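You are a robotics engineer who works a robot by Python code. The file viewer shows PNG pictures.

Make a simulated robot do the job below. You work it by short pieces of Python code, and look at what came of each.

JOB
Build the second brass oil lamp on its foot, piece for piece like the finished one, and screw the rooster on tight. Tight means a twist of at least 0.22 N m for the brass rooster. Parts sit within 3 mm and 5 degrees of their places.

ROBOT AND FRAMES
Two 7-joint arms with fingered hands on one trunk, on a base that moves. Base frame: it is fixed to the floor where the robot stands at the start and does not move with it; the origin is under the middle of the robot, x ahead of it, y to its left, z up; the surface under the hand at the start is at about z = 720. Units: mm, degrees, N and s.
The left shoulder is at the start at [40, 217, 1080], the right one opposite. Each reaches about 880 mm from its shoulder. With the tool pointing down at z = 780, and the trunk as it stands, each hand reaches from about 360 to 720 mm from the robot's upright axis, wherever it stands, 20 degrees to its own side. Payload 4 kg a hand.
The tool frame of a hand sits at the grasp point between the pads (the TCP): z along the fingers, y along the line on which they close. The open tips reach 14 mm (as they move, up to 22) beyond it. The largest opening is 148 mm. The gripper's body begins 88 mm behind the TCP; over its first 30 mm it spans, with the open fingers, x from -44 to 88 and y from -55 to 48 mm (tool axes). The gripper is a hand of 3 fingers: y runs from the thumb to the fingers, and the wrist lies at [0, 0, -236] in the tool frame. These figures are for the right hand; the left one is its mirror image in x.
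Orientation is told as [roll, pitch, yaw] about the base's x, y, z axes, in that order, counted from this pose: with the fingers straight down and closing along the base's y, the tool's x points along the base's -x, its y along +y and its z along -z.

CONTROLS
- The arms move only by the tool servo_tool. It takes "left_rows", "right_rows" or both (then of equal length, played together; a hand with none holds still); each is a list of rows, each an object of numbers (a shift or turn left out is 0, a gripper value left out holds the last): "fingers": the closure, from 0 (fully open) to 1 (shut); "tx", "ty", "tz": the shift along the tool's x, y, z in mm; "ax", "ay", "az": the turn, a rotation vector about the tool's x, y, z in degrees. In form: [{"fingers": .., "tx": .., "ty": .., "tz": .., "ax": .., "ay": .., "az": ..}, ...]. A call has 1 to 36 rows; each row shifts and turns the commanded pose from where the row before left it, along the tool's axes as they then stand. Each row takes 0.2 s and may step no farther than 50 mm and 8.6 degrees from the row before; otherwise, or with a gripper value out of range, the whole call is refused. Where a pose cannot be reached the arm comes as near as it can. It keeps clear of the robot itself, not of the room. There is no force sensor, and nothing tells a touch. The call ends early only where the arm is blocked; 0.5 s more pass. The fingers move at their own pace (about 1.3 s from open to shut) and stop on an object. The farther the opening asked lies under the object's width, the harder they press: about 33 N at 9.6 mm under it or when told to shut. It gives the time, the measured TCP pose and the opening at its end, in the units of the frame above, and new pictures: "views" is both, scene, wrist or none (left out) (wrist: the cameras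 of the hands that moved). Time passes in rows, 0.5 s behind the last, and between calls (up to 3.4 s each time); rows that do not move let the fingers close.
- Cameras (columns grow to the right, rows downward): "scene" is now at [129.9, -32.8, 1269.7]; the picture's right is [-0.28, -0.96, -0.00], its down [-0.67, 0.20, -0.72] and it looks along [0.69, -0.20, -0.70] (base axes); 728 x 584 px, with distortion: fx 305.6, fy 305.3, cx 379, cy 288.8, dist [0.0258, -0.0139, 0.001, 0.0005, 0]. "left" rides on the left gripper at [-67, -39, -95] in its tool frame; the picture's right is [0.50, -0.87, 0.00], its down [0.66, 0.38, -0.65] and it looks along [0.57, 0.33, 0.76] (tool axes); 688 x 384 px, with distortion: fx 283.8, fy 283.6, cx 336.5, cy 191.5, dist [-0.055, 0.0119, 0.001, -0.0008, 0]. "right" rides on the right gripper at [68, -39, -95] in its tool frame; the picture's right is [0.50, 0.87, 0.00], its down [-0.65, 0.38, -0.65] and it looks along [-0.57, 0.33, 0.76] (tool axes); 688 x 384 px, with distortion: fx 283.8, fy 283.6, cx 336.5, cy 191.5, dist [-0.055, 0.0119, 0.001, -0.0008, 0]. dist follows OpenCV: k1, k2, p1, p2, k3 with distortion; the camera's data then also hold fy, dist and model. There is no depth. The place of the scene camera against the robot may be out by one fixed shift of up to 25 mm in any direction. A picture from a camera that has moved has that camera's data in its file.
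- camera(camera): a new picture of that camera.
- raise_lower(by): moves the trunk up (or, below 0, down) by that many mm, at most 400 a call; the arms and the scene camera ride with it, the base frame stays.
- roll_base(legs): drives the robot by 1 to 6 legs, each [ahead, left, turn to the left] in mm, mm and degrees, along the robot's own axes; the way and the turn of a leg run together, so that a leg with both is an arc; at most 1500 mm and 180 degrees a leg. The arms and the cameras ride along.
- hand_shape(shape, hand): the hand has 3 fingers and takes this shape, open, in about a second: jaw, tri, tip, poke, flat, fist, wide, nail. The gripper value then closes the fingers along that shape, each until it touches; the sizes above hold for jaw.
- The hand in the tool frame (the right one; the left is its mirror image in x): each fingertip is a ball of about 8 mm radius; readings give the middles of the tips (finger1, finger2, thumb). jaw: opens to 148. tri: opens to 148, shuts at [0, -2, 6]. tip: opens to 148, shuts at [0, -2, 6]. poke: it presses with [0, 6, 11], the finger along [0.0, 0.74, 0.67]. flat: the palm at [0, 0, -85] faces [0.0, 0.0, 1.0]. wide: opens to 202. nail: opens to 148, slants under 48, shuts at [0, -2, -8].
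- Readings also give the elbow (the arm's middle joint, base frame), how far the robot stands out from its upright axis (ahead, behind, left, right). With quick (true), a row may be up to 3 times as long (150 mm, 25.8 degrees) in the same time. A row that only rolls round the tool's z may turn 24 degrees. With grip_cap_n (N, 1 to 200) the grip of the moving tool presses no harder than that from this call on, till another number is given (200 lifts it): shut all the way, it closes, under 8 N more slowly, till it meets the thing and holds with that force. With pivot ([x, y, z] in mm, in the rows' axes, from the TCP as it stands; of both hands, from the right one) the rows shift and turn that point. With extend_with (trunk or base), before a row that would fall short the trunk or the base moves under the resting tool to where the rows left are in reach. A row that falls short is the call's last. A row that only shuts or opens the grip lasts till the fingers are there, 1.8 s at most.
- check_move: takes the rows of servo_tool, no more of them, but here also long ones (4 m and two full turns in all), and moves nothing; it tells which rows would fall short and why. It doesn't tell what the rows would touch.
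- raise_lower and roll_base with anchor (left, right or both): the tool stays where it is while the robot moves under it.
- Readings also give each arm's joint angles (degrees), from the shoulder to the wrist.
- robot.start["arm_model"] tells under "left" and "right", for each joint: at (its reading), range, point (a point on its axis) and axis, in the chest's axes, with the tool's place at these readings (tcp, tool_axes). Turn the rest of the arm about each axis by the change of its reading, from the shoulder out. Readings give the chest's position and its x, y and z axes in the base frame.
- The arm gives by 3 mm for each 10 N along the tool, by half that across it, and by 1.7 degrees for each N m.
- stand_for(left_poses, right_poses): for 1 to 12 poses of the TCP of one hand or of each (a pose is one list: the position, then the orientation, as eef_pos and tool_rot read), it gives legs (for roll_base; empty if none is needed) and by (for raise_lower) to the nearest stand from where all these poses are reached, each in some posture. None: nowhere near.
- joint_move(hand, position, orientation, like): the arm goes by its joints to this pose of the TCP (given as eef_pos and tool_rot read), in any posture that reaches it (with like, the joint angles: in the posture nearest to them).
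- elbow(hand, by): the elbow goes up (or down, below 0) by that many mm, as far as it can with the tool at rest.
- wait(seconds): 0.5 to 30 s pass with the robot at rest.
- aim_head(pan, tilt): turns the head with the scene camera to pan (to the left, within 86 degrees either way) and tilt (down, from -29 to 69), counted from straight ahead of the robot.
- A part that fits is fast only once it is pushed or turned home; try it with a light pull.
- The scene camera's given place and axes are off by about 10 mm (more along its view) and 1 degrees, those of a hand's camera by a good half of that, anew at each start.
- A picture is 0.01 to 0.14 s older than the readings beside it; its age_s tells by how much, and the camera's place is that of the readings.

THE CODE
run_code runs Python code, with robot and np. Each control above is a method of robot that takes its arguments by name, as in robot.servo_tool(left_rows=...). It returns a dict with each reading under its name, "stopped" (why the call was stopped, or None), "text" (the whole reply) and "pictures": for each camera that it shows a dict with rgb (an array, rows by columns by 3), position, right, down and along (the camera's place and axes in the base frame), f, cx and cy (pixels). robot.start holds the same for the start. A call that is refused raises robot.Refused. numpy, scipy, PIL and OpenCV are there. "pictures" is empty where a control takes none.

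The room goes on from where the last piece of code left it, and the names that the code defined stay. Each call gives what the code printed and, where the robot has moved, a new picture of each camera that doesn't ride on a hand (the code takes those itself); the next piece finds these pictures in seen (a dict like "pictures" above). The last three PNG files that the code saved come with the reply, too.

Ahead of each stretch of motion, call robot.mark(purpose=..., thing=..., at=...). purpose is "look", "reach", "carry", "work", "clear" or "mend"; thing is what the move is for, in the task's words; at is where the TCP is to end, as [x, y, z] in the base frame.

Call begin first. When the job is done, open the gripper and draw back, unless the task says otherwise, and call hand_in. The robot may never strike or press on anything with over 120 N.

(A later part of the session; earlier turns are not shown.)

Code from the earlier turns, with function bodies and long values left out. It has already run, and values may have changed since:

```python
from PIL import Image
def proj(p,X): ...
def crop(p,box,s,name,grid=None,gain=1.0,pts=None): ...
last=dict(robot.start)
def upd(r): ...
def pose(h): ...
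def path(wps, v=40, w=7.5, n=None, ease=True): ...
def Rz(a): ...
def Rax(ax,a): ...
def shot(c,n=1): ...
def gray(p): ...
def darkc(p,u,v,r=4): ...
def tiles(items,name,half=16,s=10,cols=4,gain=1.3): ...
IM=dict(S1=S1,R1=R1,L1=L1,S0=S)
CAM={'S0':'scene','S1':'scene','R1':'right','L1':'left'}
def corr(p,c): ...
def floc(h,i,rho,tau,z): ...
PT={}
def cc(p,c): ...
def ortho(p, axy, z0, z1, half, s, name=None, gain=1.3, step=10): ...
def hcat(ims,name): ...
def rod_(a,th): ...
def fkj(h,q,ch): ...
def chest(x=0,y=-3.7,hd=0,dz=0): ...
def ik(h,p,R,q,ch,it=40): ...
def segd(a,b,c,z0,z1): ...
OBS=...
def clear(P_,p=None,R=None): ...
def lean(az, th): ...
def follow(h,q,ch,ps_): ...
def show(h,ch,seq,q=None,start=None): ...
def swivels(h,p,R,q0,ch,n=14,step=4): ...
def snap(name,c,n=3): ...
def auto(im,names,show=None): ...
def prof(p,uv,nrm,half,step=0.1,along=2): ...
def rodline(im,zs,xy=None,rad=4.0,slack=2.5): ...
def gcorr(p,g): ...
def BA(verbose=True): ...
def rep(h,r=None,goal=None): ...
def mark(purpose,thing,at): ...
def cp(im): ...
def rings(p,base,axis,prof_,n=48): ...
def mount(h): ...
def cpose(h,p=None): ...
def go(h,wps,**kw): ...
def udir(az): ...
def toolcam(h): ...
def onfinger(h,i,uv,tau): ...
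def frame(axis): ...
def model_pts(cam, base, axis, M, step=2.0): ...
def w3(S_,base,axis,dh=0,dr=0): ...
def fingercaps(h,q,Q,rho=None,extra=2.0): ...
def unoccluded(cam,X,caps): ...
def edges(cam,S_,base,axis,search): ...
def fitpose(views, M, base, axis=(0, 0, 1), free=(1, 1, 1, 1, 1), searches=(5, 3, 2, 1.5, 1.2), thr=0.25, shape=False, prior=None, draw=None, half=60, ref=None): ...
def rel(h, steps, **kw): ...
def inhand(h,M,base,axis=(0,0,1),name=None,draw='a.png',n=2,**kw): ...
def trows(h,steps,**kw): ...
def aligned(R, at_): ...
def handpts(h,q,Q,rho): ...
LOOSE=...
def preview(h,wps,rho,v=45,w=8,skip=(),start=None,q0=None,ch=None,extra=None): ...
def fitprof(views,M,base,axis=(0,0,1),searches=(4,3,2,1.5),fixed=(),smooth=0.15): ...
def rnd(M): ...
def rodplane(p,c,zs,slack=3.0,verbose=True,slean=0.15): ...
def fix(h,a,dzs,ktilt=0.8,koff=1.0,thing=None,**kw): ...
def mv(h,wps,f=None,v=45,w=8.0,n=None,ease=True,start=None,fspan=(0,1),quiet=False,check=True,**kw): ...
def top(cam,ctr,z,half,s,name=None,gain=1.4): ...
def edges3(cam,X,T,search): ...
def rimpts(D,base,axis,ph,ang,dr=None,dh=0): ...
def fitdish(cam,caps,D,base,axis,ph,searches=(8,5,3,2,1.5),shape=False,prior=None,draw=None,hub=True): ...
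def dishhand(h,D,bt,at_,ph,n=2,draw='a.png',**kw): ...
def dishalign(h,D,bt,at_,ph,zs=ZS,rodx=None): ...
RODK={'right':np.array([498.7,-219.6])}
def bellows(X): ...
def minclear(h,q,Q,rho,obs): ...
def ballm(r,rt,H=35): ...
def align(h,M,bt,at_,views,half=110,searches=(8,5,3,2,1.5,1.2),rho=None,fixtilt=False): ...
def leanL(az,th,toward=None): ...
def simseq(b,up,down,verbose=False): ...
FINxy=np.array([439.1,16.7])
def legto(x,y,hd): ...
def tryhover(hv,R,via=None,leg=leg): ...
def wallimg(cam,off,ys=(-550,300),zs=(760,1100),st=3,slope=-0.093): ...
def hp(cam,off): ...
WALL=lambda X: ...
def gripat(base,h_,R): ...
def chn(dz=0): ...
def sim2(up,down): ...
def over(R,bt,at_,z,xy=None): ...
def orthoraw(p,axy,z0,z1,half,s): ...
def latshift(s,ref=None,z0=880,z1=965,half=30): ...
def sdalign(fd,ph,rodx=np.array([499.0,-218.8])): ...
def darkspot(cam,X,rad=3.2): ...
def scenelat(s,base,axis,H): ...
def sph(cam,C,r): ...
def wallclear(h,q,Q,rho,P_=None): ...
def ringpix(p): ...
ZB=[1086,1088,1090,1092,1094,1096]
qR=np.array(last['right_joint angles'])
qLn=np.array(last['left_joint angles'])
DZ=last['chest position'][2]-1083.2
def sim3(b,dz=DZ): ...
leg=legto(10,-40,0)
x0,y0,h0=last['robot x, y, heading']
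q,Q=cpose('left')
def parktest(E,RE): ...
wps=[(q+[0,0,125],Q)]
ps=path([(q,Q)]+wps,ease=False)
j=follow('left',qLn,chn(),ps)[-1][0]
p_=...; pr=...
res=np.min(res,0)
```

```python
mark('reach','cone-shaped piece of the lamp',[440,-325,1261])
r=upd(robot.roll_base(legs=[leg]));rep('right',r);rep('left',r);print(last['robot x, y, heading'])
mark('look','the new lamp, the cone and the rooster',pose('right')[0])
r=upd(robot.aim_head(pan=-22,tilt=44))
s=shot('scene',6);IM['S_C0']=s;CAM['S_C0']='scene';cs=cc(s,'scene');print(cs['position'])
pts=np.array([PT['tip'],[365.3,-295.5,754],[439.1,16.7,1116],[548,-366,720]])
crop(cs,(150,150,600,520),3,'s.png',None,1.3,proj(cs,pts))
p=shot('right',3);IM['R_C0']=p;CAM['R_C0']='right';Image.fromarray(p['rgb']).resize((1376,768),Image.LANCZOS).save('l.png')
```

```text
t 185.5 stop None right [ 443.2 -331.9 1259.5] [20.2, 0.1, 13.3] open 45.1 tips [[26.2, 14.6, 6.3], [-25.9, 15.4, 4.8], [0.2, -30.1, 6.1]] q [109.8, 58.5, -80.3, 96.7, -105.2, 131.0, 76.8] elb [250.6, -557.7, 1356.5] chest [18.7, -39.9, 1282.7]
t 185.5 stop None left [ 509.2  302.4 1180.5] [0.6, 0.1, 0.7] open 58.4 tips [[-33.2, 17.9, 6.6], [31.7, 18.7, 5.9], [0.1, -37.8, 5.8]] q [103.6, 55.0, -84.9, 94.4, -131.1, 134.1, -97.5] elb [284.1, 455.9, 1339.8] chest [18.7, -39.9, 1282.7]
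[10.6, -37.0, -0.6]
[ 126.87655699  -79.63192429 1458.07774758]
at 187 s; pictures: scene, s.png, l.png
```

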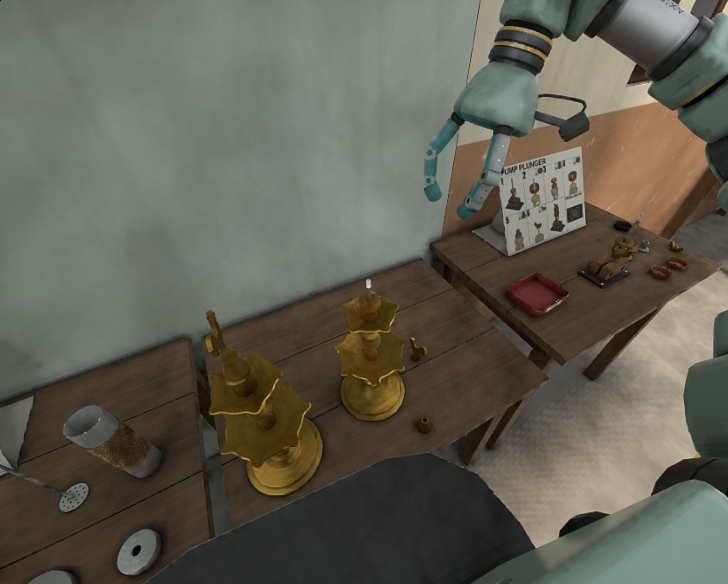

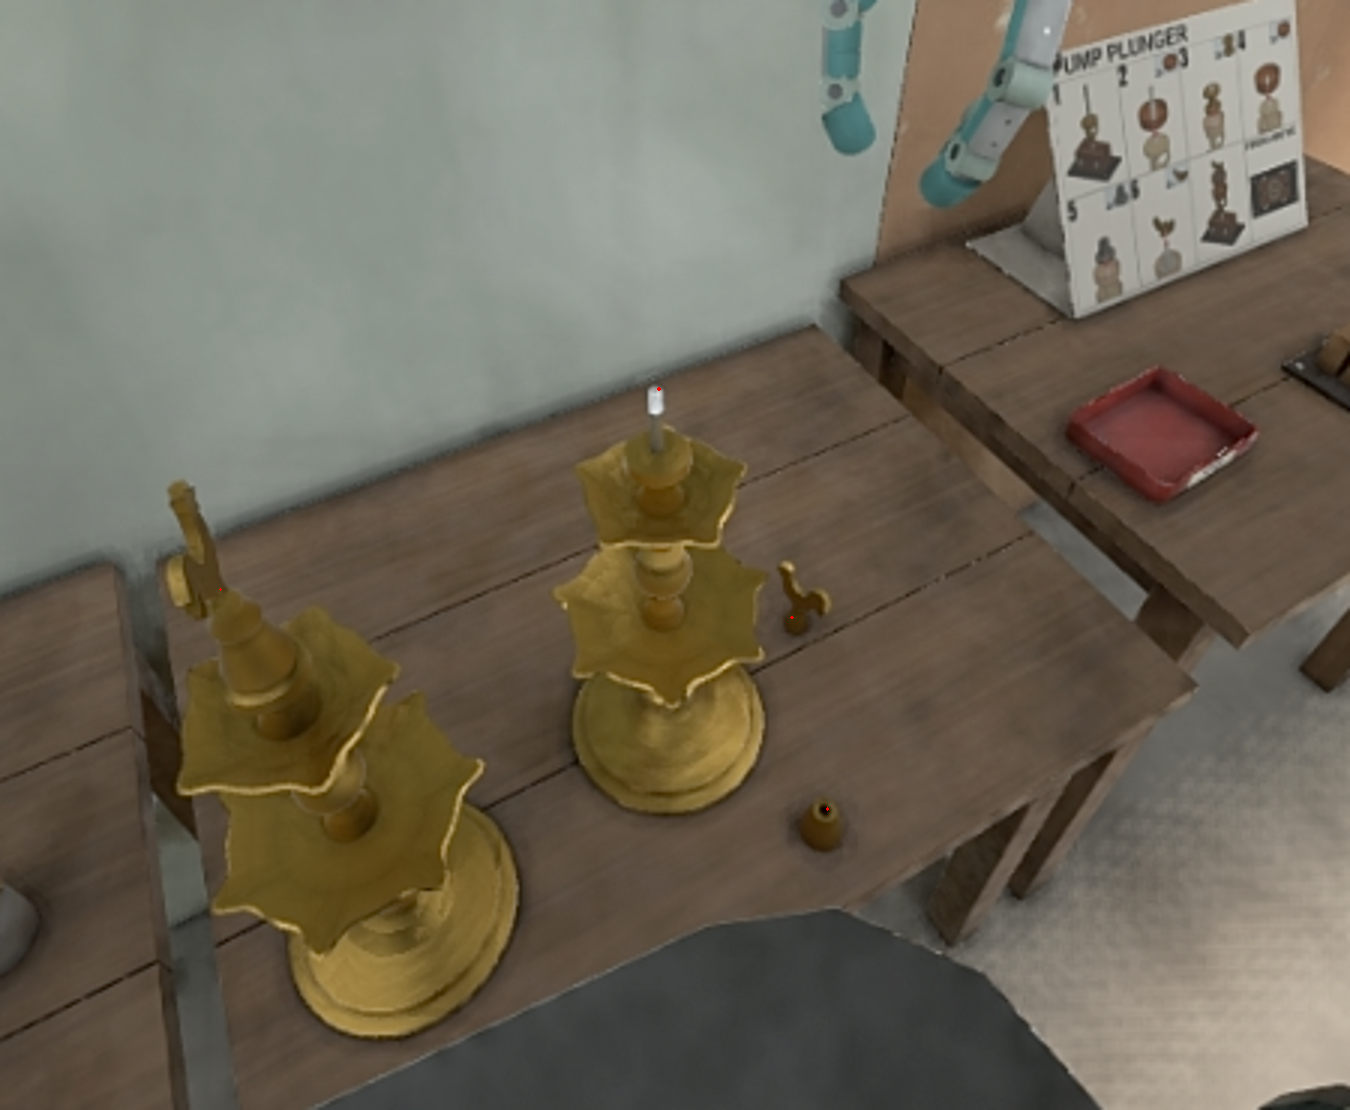

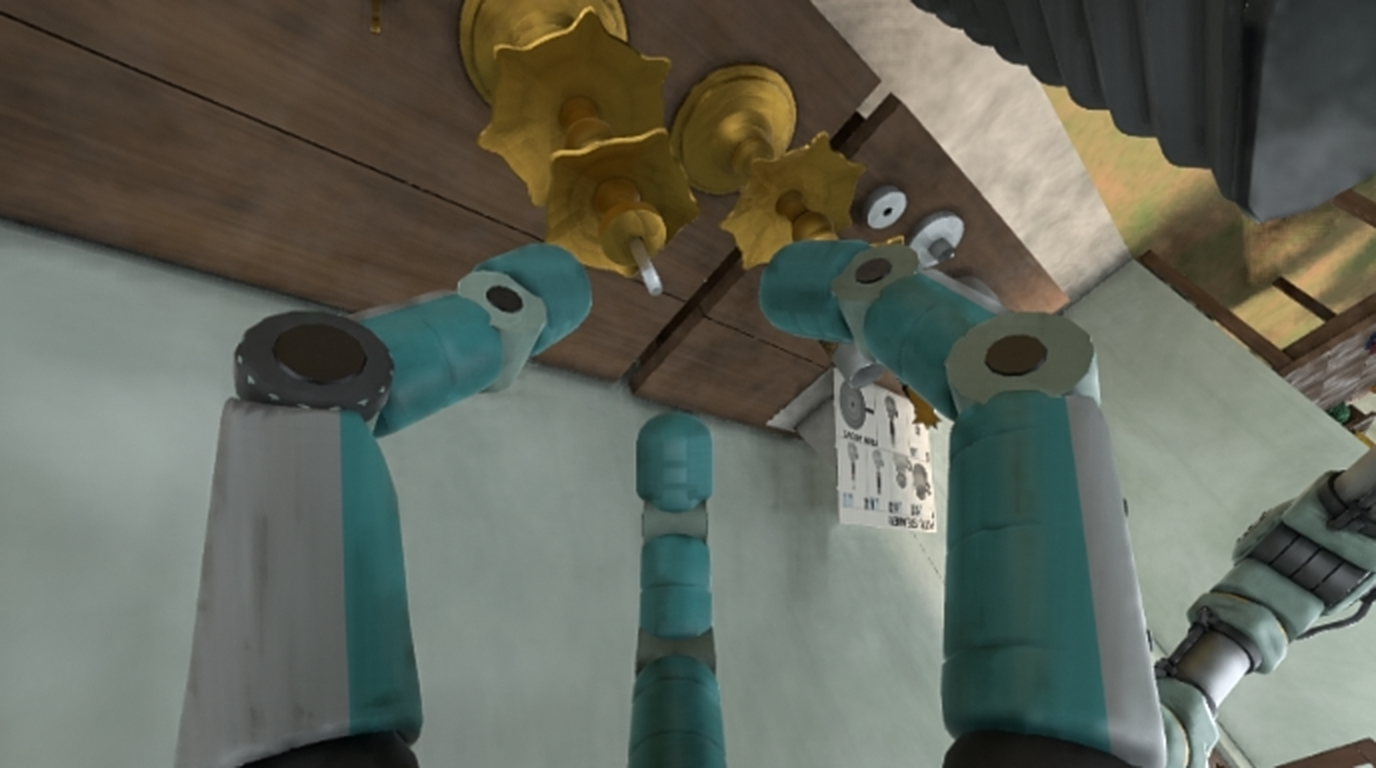

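```python
ims=[ortho(cc(IM[n],'left'),FINxy+[0.0,0],1048,1172,36,9,None,1.5,5) for n in('Lside','L2')];hcat(ims,'d.png')
ims=[ortho(cc(IM[n],CAM[n]),[548,-368],705,810,36,6,None,1.6,10) for n in('R3','R4','S_h1')]+[ortho(cc(IM['S_h1'],'scene'),[365.3,-295.5],705,810,30,6,None,1.6,10)];hcat(ims,'c.png')
```

```text
at 187 s; pictures: d.png, c.png
```

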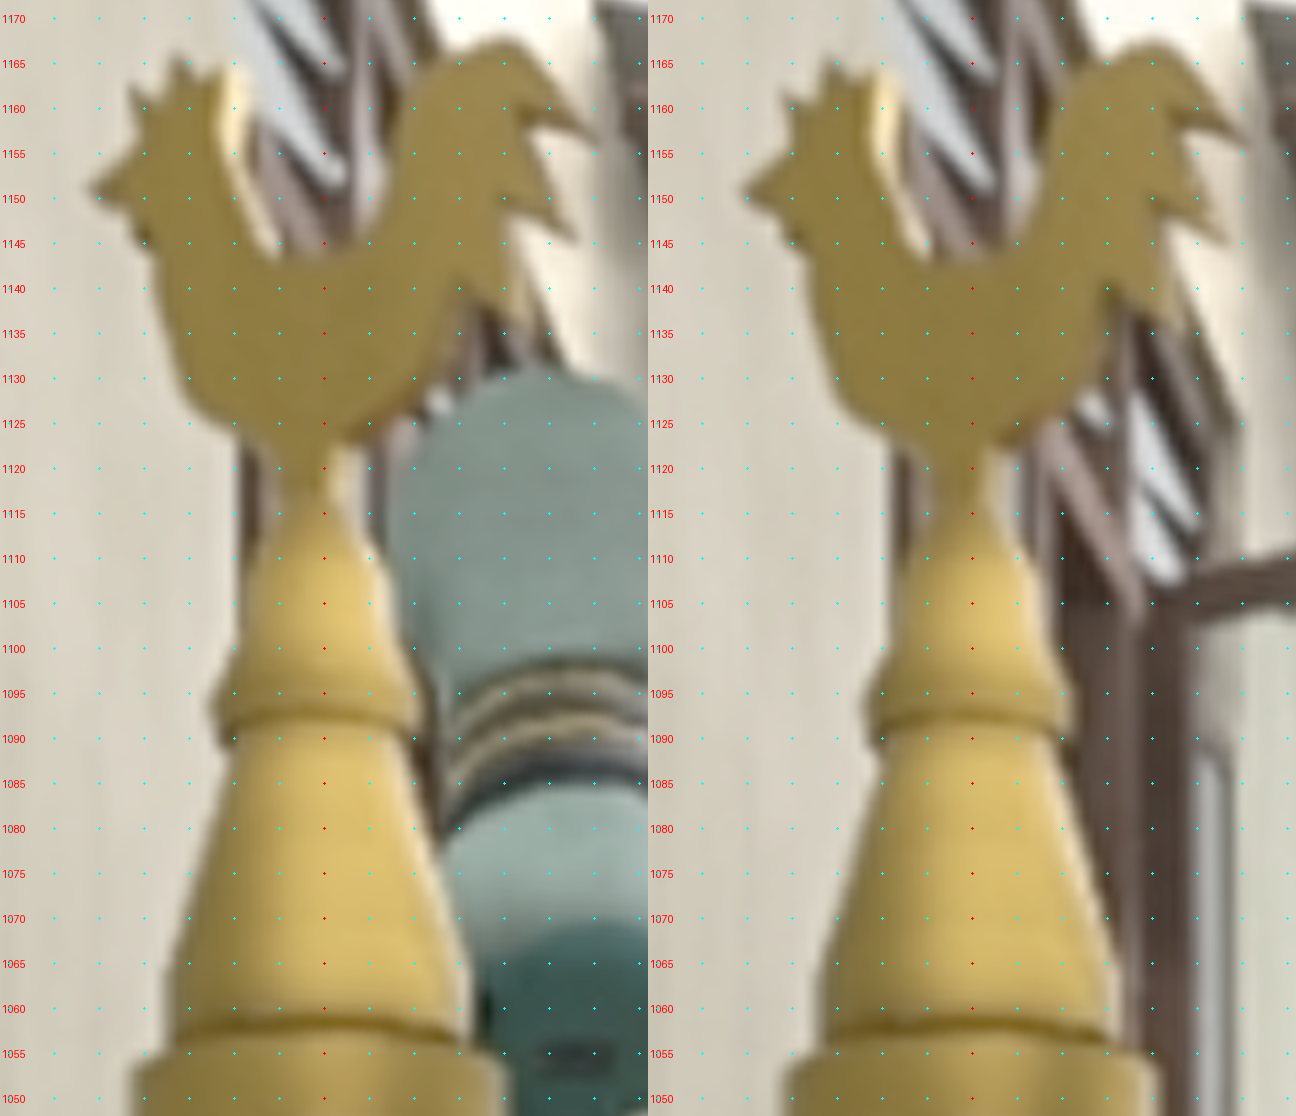

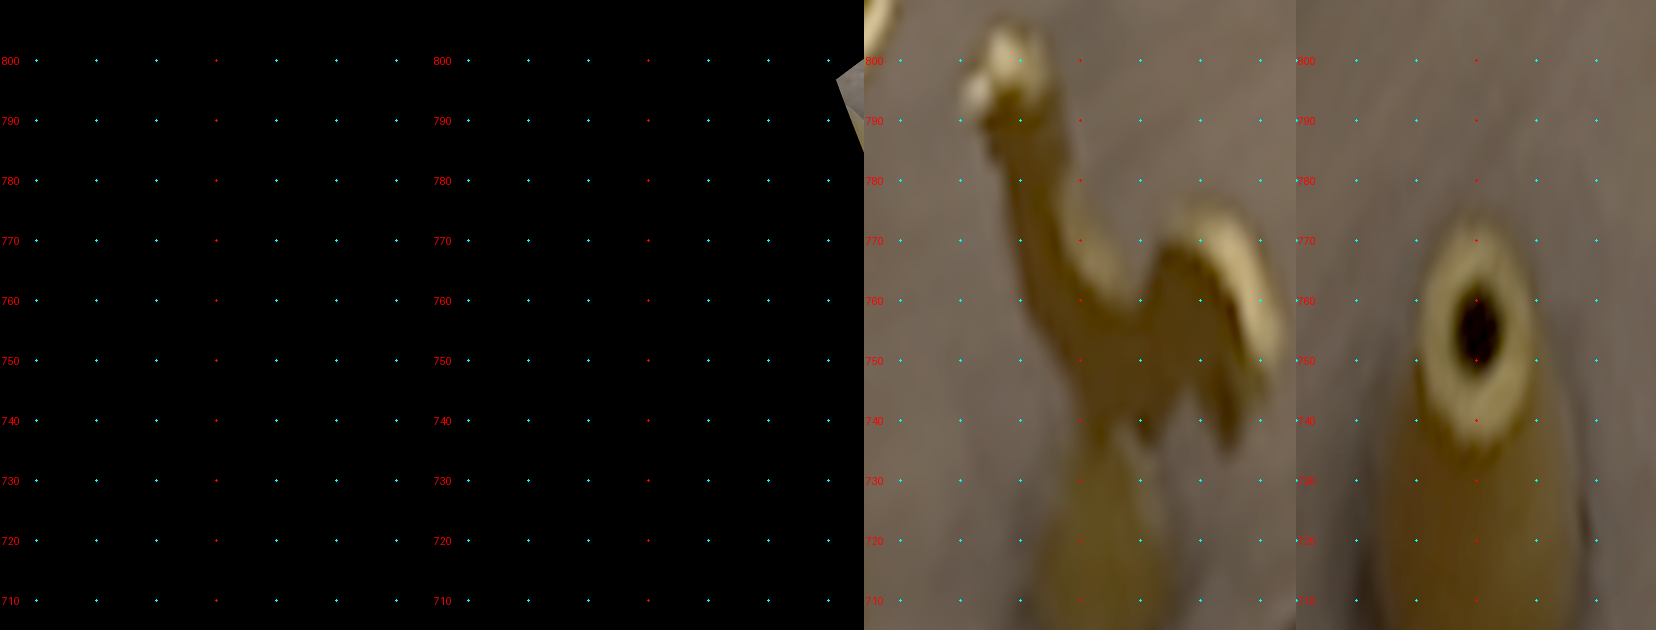

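```python
CONE=dict(prof=[(0,16),(3,16.6),(7.5,17),(11,16.7),(14,16),(21,13.7),(27,11.5),(34,9.3)],circ=[(34,9.3),(34,4.25)],limb=[(3,34)])
CN=np.array([365.3,-295.5,720.]);RC=lean(345,0);GC=gripat(CN,8,RC);pre=GC+[0,0,30]
wps=[(np.array([400,-345,1050.]),lean(312,10)),(np.array([368,-310,850.]),lean(338,2)),(pre,RC)]
j=preview('right',wps,[31,35],v=45)
print(minclear('right',GC,RC,33,OBS))
```

```text
0 [ 436. -336. 1238.] hand {} low 1213 arm {} q [ 108   60  -81   99 -106  129   75] e0
1 [ 428. -341. 1196.] hand {} low 1172 arm {} q [ 104   62  -82  104 -106  125   72] e0
2 [ 419. -343. 1155.] hand {} low 1131 arm {} q [ 100   63  -83  108 -108  120   70] e0
3 [ 411. -345. 1113.] hand {} low 1090 arm {} q [  95   64  -85  113 -110  116   68] e0
4 [ 404. -345. 1071.] hand {} low 1049 arm {} q [  91   65  -87  116 -113  111   66] e0
5 [ 396. -344. 1029.] hand {} low 1008 arm {} q [  87   65  -89  119 -117  105   65] e0
6 [ 388. -339.  987.] hand {} low 967 arm {} q [  82   64  -92  121 -121  100   65] e0
7 [ 380. -331.  946.] hand {} low 927 arm {} q [  77   63  -94  122 -126   95   65] e0
8 [ 373. -321.  905.] hand {} low 886 arm {'rod': 64} q [  73   60  -97  122 -132   90   66] e0
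9 [ 369. -312.  863.] hand {'rod': 43} low 846 arm {'rod': 45} q [  69   57 -100  121 -138   86   66] e0
10 [ 367. -305.  821.] hand {'rod': 21} low 804 arm {'rod': 40} q [  64   54 -102  117 -143   82   66] e0
11 [ 365. -298.  779.] hand {'rod': 8, 'cone': 14} low 763 arm {'rod': 39} q [  60   51 -103  113 -146   77   65] e0
12 [ 365. -296.  764.] hand {'rod': 7, 'cone': 9} low 748 arm {'rod': 32} q [  58   50 -104  111 -147   76   65] e0
{'rod': 12, 'fin': 185, 'tube': 527, 'bel': 133, 'which': -2}
at 187 s; pictures: none, as the robot has not moved
```

```python
RC=lean(332,0);GC=gripat(CN,8,RC);pre=GC+[0,0,32]
wps=[(np.array([395,-348,1050.]),lean(308,10)),(np.array([355,-325,850.]),lean(328,2)),(pre,RC)]
for p_,R_ in path([cpose('right')]+wps,20)[-12:]: print(p_.round(),minclear('right',p_,R_,35,{'rod':OBS['rod']}),end=' | ')
mark('reach','cone-shaped piece of the lamp',GC)
r=go('right',wps,f=0.65,v=45)
fc=inhand('right',CONE,CN,free=(1,1,1,0,0),searches=(14,10,6,4,3,2,1.5),n=3,half=70);IM['R_c1']=fc['p'];CAM['R_c1']='right'
Image.fromarray(fc['p']['rgb']).resize((1376,768),Image.LANCZOS).save('l.png')
```

```text
[ 373. -343.  961.] {'rod': 59, 'bel': 201, 'which': -42} | [ 368. -340.  942.] {'rod': 67, 'bel': 191, 'which': -40} | [ 364. -337.  923.] {'rod': 65, 'bel': 182, 'which': -40} | [ 360. -335.  904.] {'rod': 60, 'bel': 174, 'which': -40} | [ 357. -331.  885.] {'rod': 55, 'bel': 168, 'which': -40} | [ 355. -328.  865.] {'rod': 52, 'bel': 161, 'which': -18} | [ 355. -324.  846.] {'rod': 53, 'bel': 155, 'which': -18} | [ 356. -319.  827.] {'rod': 43, 'bel': 151, 'which': -18} | [ 358. -313.  808.] {'rod': 29, 'bel': 147, 'which': -18} | [ 360. -306.  790.] {'rod': 21, 'bel': 143, 'which': -18} | [ 364. -298.  772.] {'rod': 14, 'bel': 140, 'which': -18} | [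 365. -296.  766.] {'rod': 10, 'bel': 139, 'which': -2} | t 191.2 stop None right [ 367.3 -293.9  766.1] [0.0, 0.0, 62.2] open 51.6 tips [[29.8, 16.0, 5.8], [-28.6, 16.7, 6.4], [0.2, -33.0, 5.5]] q [57.1, 49.6, -102.0, 111.0, -148.3, 77.3, 77.4] elb [260.6, -519.0, 1132.5] chest [18.2, -40.1, 1280.7]
  cam-pose [ 368.5 -293.8  765.8] err [ 3.2  1.7 -0.2] [-0.01 -0.06  0.11]
base [ 367.14 -293.57  716.85] tilt [0. 0.] in tool [ 0.44  1.37 48.93] [-3.e-04 -1.e-03 -1.e+00] sd [0.05 0.28 0.39] rms 0.37 [84]
at 191 s; pictures: scene, a.png, l.png
```

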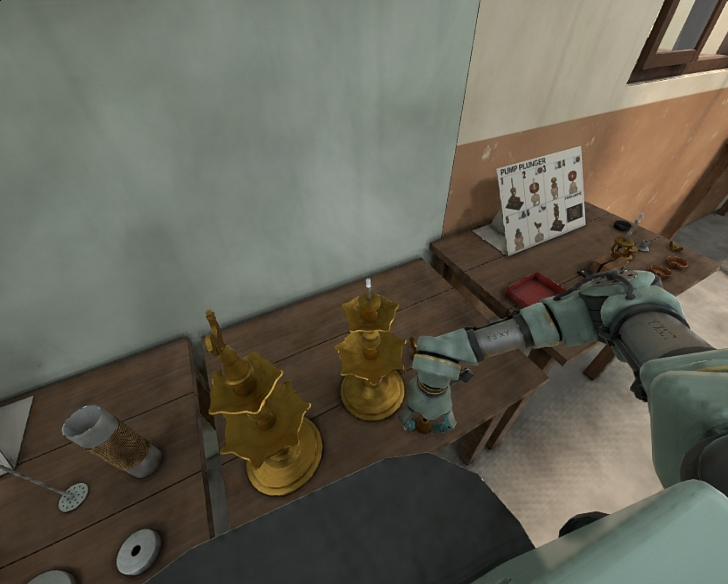

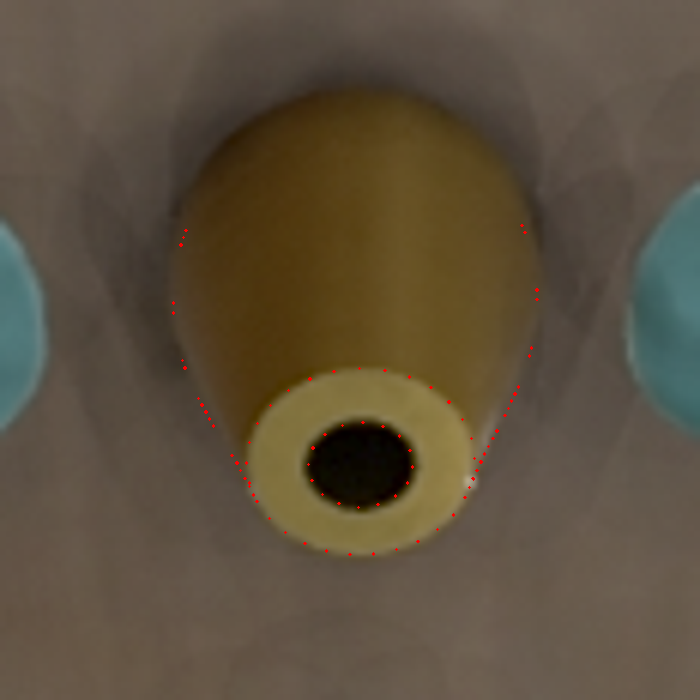

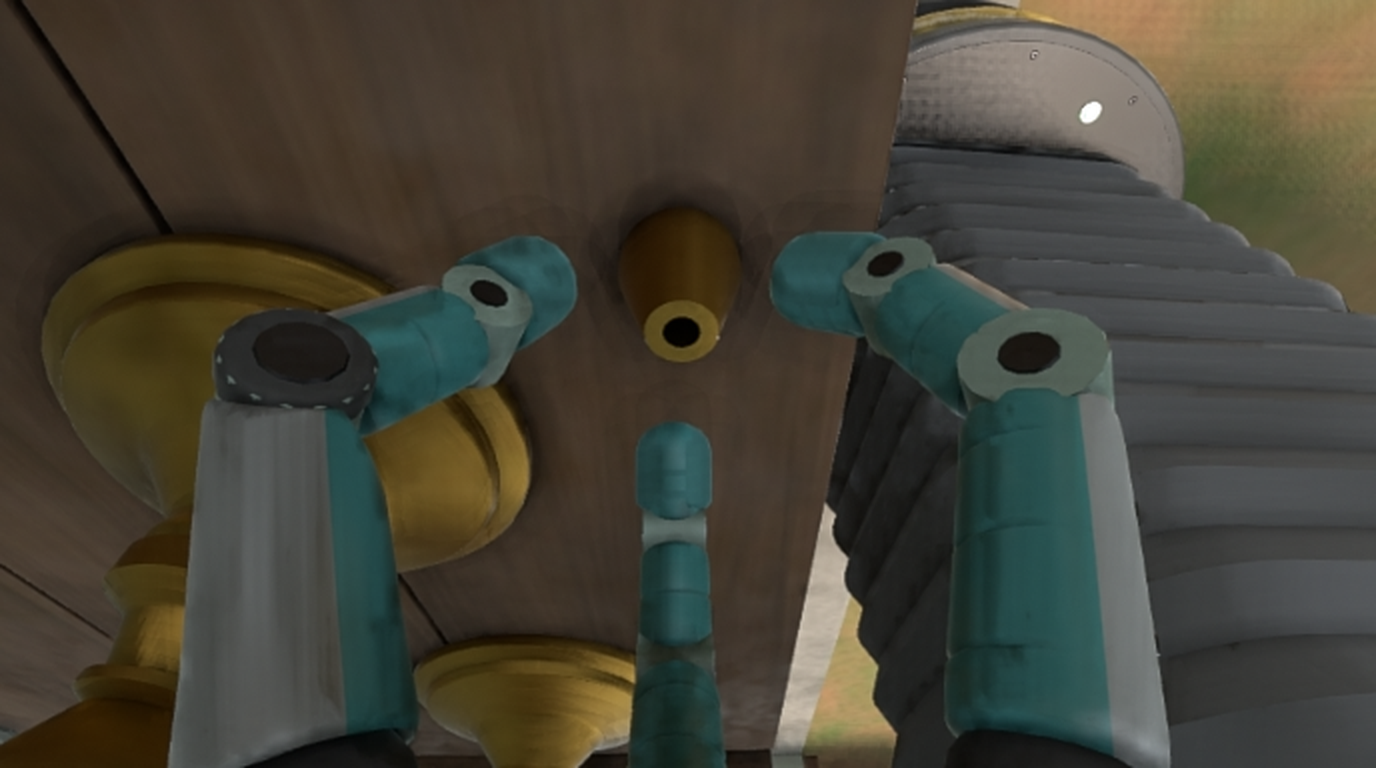

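```python
p=fc['p'];c=cc(p,'right');q,Q=cpose('right',p);caps=fingercaps('right',q,Q)
CONE=dict(prof=[(0,15.8),(1.5,16.3),(4,16.8),(7.5,17),(11,16.7),(14,16),(21,13.7),(27,11.5),(34,9.3)],circ=[(34,9.3),(34,4.25),(1.5,16.3)],limb=[(4,34)])
g=fitpose([(c,caps)],CONE,[367,-295.3,719.7],free=(1,1,1,0,0),searches=(4,3,2,1.5));print(g['base'].round(2),g['rms'])
g=fitpose([(c,caps)],CONE,[367,-295.3,719.7],free=(1,1,0,0,0),searches=(3,2,1.5),shape=True,draw='a.png',half=70);print(g['base'].round(2),g['rms'],np.round(g['M']['circ'],2).tolist())
M=fitprof([(c,caps)],g['M'],g['base']);print(np.round(M['prof'],2).tolist())
print(Q.T@(g['base']-q))
```

```text
[ 367.47 -297.49  721.59] 0.5645223000315543
[ 367.28 -295.59  719.7 ] 0.1320682290323711 [[34.01, 9.05], [34.1, 4.37], [-0.51, 16.76]]
[[0.0, 15.73], [-0.51, 16.76], [4.0, 16.89], [7.5, 17.08], [11.0, 16.16], [14.0, 14.27], [21.0, 12.51], [27.0, 10.92], [34.01, 9.05]]
[ 2.1615623   0.30417252 46.0815369 ]
at 191 s; pictures: a.png
```

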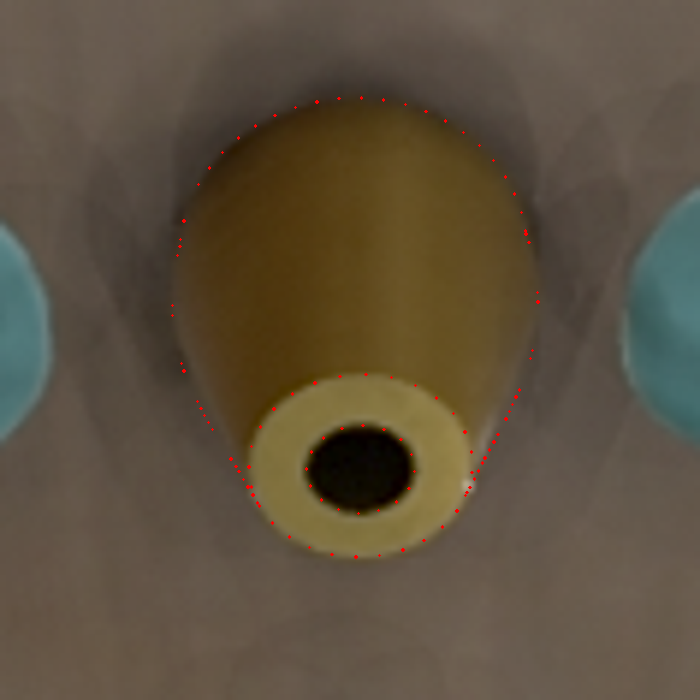

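```python
CONE=dict(prof=[(0,16.7),(4,16.9),(7.5,17),(11,16.3),(14,15.3),(21,13.1),(27,11.2),(34.5,9.05)],circ=[(34.5,9.05),(34.6,4.37),(0,16.7)],limb=[(0,34.5)])
mark('reach','cone-shaped piece of the lamp',GC)
r=trows('right',[((1.3,0.2,12),0.66),((1.0,0.2,12),0.67),((0,0,6.5),0.68),((0,0,1.5),0.69)])
fc=inhand('right',CONE,[367.3,-295.6,719.5],free=(1,1,1,0,0),searches=(8,6,4,3,2,1.5),n=3,half=70)
```

```text
t 192.5 stop None right [ 366.3 -296.8  734.6] [-0.1, 0.0, 62.2] open 45.0 tips [[25.7, 14.7, 6.5], [-26.5, 15.3, 6.3], [0.2, -30.6, 6.1]] q [53.4, 48.1, -101.6, 106.3, -149.1, 73.5, 77.4] elb [254.5, -511.6, 1114.4] chest [18.1, -40.1, 1280.7]
base [ 365.81 -296.34  720.5 ] tilt [0. 0.] in tool [-0.59 -0.64 14.95] [ 2.e-04 -9.e-04 -1.e+00] sd [0.02 0.1  0.11] rms 0.18 [114]
at 192 s; pictures: scene, a.png
```

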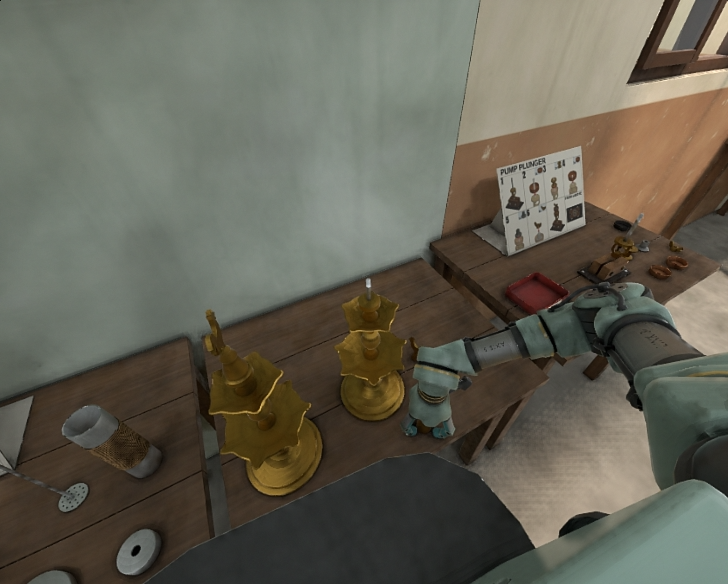

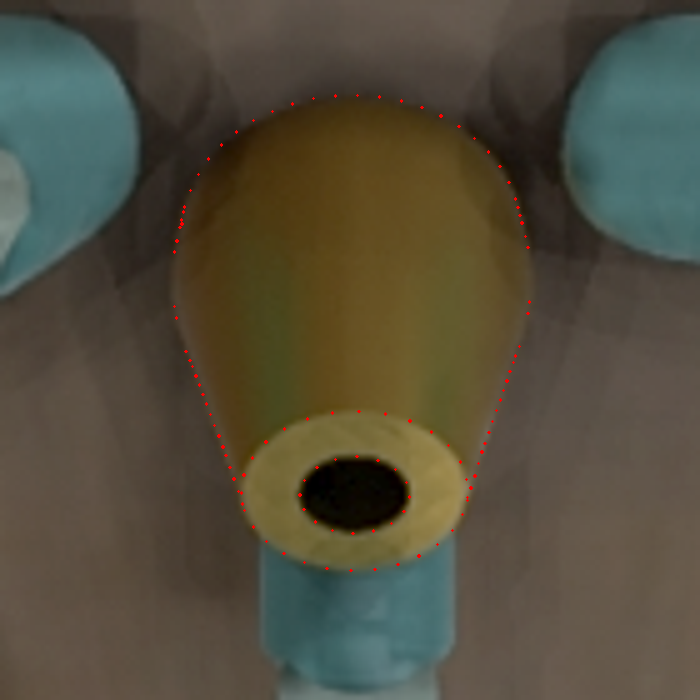

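```python
r=trows('right',[((-0.4,-0.3,2.8),0.71),((0,0,0),0.72),((0,0,0),1.0)],grip_cap_n=8)
r=trows('right',[((0,0,0),1.0)],grip_cap_n=13)
f0=inhand('right',CONE,fc['base'],searches=(8,6,4,3,2,1.5),n=3,half=70,draw='b.png')
if f0['bt'][2]<15.5:
    q,Q=cpose('right');mark('carry','cone-shaped piece of the lamp',q+[-2,-2,14])
    r=rel('right',[((0,0,3),None),((-1,-1,5),None),((-2,-2,7),None)])
    q,Q=cpose('right');fc=inhand('right',CONE,q+Q@f0['bt'],Q@f0['at'],searches=(10,8,6,4,3,2,1.5),n=3,half=70)
```

```text
t 193.7 stop None right [ 367.1 -295.5  733.7] [-0.1, -0.2, 62.2] open 36.3 tips [[19.1, 10.9, 4.0], [-18.5, 10.4, 4.2], [0.3, -24.6, 4.5]] q [53.2, 47.8, -101.5, 105.9, -149.3, 73.4, 77.4] elb [257.8, -507.5, 1110.7] chest [17.9, -39.8, 1280.7]
t 194.4 stop None right [ 367.1 -295.6  733.5] [-0.1, -0.2, 62.2] open 35.6 tips [[19.1, 10.9, 4.0], [-18.1, 10.5, 3.6], [-0.5, -23.0, 4.0]] q [53.2, 47.8, -101.5, 105.9, -149.2, 73.3, 77.4] elb [257.8, -507.5, 1110.7] chest [17.9, -39.9, 1280.7]
base [ 367.41 -296.84  718.63] tilt [0.03 0.01] in tool [ 1.11 -2.11 13.65] [-0.0032 -0.0033 -1.    ] sd [0.06 0.11 0.13 0.12 0.15] rms 0.12 [88]
t 195.5 stop None right [ 363.3 -297.7  746.4] [0.0, -0.1, 62.2] open 34.8 tips [[19.4, 9.9, 4.4], [-18.9, 9.9, 3.7], [0.4, -22.8, 5.1]] q [54.2, 49.3, -101.5, 108.7, -149.4, 75.0, 77.4] elb [255.6, -515.3, 1121.9] chest [18.2, -40.2, 1280.7]
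  cam-pose [ 362.2 -297.8  745.8] moved [-3.8 -2.9 13.6]
base [ 363.67 -299.69  731.56] tilt [ 0.88 -0.19] in tool [ 0.99 -2.18 14.28] [-0.0045 -0.0176 -0.9998] sd [0.06 0.1  0.13 0.12 0.15] rms 0.16 [89]
at 196 s; pictures: scene, b.png, a.png
```

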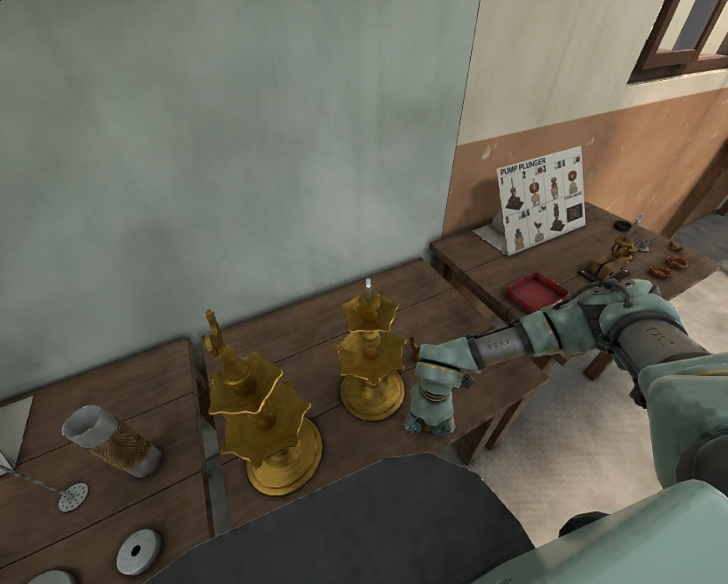

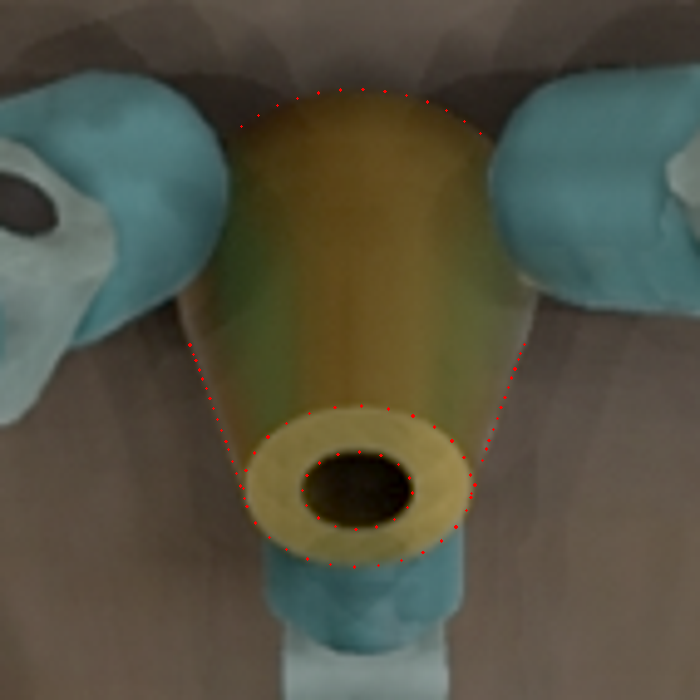

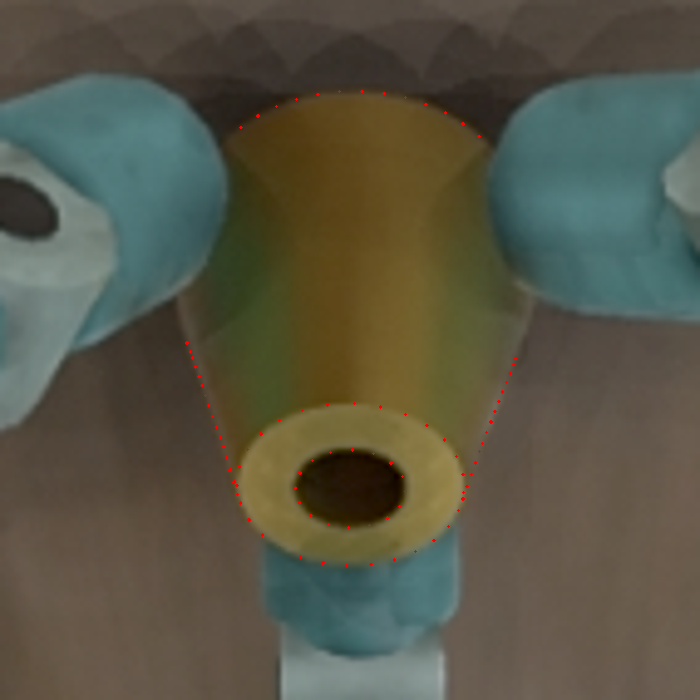

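```python
q,Q=cpose('right');E=np.array([353,-316,792.])
mark('carry','cone-shaped piece of the lamp',E)
r=go('right',[(E,Rz(4)@Q)],v=20)
q,Q=cpose('right');f1=inhand('right',CONE,q+Q@fc['bt'],Q@fc['at'],searches=(10,8,6,4,3,2,1.5),n=3,half=70)
def holepix(p,u0,v0,R=14):
    g=p['rgb'].astype(float)[...,:2].mean(2);Y,X=np.mgrid[v0-R:v0+R+1,u0-R-3:u0+R+4];v=g[Y,X];w=np.clip((np.percentile(v,75)-v)/(np.percentile(v,75)-v.min())-0.6,0,0.2);return np.round([(w*X).sum()/w.sum(),(w*Y).sum()/w.sum()],2)
for f_ in(f0,fc,f1):
    uv=proj(cc(f_['p'],'right'),f_['base']+f_['axis']*34.5)[0];print(uv.round(2),holepix(f_['p'],int(uv[0]),int(uv[1]),11))
```

```text
t 196.8 stop None right [ 353.8 -316.2  793.5] [0.1, -0.2, 65.8] open 34.8 tips [[19.4, 9.9, 4.4], [-18.9, 9.9, 3.7], [0.4, -22.8, 5.1]] q [59.1, 55.2, -101.8, 116.9, -147.6, 78.8, 72.3] elb [242.8, -543.3, 1154.9] chest [18.1, -40.3, 1280.7]
  cam-pose [ 354.  -315.1  791.8] err [ 1.   0.9 -0.2] [ 0.27  0.11 -0.44]
base [ 355.03 -316.24  776.76] tilt [ 1.77 -0.25] in tool [ 0.69 -1.47 15.04] [-0.0125 -0.0287 -0.9995] sd [0.08 0.13 0.15 0.15 0.17] rms 0.19 [87]
[335.08 214.08] [335.22 213.87]
[333.6  212.69] [333.72 212.34]
[333.61 212.49] [333.76 212.25]
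at 197 s; pictures: scene, a.png
```

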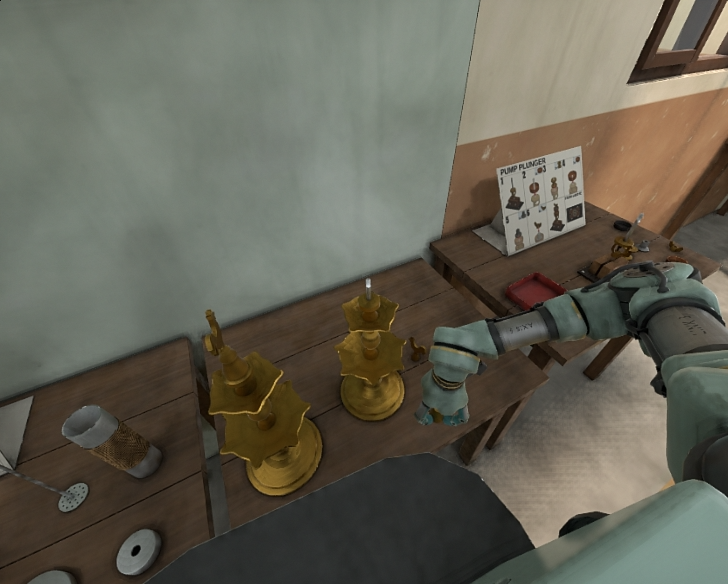

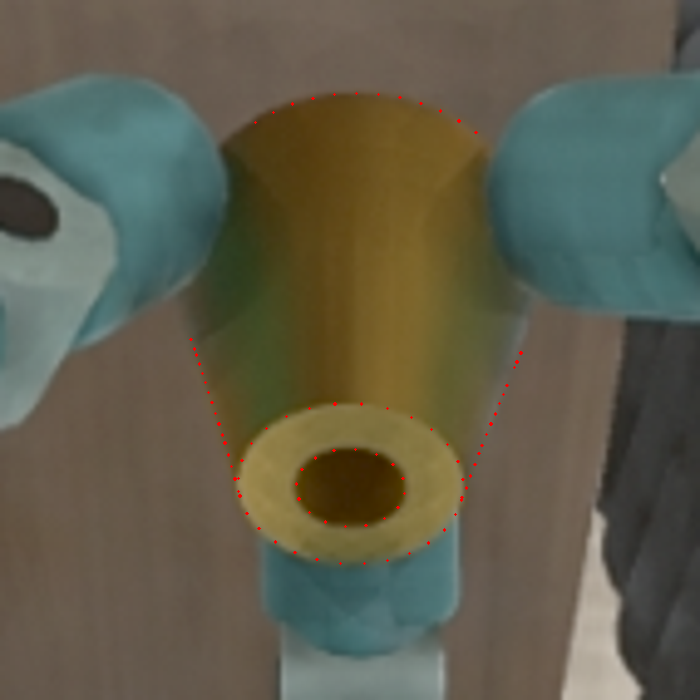

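```python
BT=(fc['bt']+f1['bt'])/2;AT=(fc['at']+f1['at'])/2
SREF=shot('scene',8);P0REF=rodplane(SREF,'scene',ZB)[0]
W=over(lean(95,0),BT,AT,1116.5,np.array([498.5,-219.5]));LOOSE.pop('cone',None)
wps=[(np.array([355,-335,950.]),lean(10,0)),(np.array([400,-310,1105.]),lean(52,0)),(np.array([455,-260,1136.]),lean(78,0)),W]
j=preview('right',wps,22,v=42)
```

```text
rod scene at tip [ 499.21 -217.95] lean -0.00 res [ 0.18  0.09 -0.   -0.   -0.09 -0.09]
0 [ 354. -319.  811.] hand {'rod': 34} low 795 arm {'rod': 62} q [  62   57 -102  119 -146   80   68] e0
1 [ 354. -326.  847.] hand {} low 832 arm {'rod': 66} q [  68   59 -104  123 -143   83   59] e0
2 [ 354. -331.  883.] hand {} low 867 arm {} q [  74   62 -104  127 -140   86   50] e0
3 [ 355. -334.  917.] hand {} low 901 arm {} q [  79   63 -105  130 -136   89   41] e0
4 [ 355. -335.  949.] hand {} low 933 arm {} q [  85   65 -105  132 -133   92   32] e0
5 [ 357. -334.  981.] hand {} low 965 arm {} q [  90   65 -104  133 -129   95   23] e0
6 [ 363. -331. 1013.] hand {} low 998 arm {} q [  96   64 -104  133 -124   99   13] e0
7 [ 372. -327. 1045.] hand {} low 1029 arm {} q [ 101   63 -103  132 -120  102    4] e0
8 [ 382. -321. 1073.] hand {} low 1057 arm {} q [ 105   61 -102  130 -117  104   -6] e0
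9 [ 393. -314. 1095.] hand {} low 1079 arm {} q [ 108   59 -102  127 -114  106  -15] e0
10 [ 404. -307. 1110.] hand {} low 1094 arm {} q [ 110   57 -102  124 -112  107  -23] e0
11 [ 419. -294. 1122.] hand {} low 1107 arm {} q [ 111   53 -102  121 -111  107  -31] e0
12 [ 436. -278. 1132.] hand {} low 1116 arm {} q [ 112   50 -102  117 -109  107  -39] e0
13 [ 454. -261. 1136.] hand {'rod': 41} low 1120 arm {} q [ 112   46 -102  113 -108  106  -46] e0
14 [ 472. -245. 1136.] hand {'rod': 26} low 1120 arm {} q [ 111   42 -103  109 -107  105  -54] e0
15 [ 491. -228. 1133.] hand {'rod': 18} low 1117 arm {} q [ 110   39 -103  104 -106  104  -63] e0
16 [ 498. -222. 1131.] hand {'rod': 18} low 1115 arm {} q [ 110   37 -103  102 -106  103  -66] e0
at 197 s; pictures: none, as the robot has not moved
```

```python
mark('carry','cone-shaped piece of the lamp',W[0])
r=go('right',wps,v=42)
p=shot('right',3);s=shot('scene',8);print(holepix(p,333,212,11),latshift(s,z0=850,z1=935,half=60))
Image.fromarray(p['rgb']).resize((1376,768),Image.LANCZOS).save('l.png')
a=align('right',CONE,BT,AT,[(p,'right',[1064,1068,1072,1076,1080]),(s,'scene',[1085,1087,1089,1091])])
```

```text
t 201.4 stop None right [ 494.8 -220.  1131. ] [-1.3, -0.3, -174.8] open 34.0 tips [[18.8, 10.3, 5.2], [-19.3, 8.7, 4.4], [0.4, -22.8, 5.1]] q [110.4, 37.4, -103.2, 103.4, -105.6, 102.4, -64.2] elb [340.2, -458.7, 1379.8] chest [18.7, -39.9, 1280.3]
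  cam-pose [ 495.3 -219.4 1131.3] err [-2.7  2.3  0.2] [ 0.03 -0.04  0.07]
[333.22 210.43] (np.float64(0.0), np.float64(0.0), np.float32(0.95820326))
  rod right at tip [ 497.37 -219.28] lean -0.00 res [-0.03  0.06  0.03  0.   -0.15]
   right base [ 495.35 -216.59 1115.83] tilt [ 0.83 -0.52] lat -3.36 lat tilt 0.91 n [ 0.58 -0.82  0.  ] rms 0.10 [88]
  rod scene at tip [ 499.07 -218.34] lean 0.00 res [-0.06 -0.07  0.02  0.11]
   scene base [ 503.27 -219.74 1107.06] tilt [ 2.11 -0.85] lat 0.17 lat tilt -0.06 n [ 0.35  0.94 -0.  ] rms 0.11 [80]
offset from rod [-3.64  1.54] tilt [ 0.97 -0.42] in tool [ 0.45 -2.44 15.56] [ 0.0058 -0.0133 -0.9999]
at 201 s; pictures: scene, l.png, a.png
```

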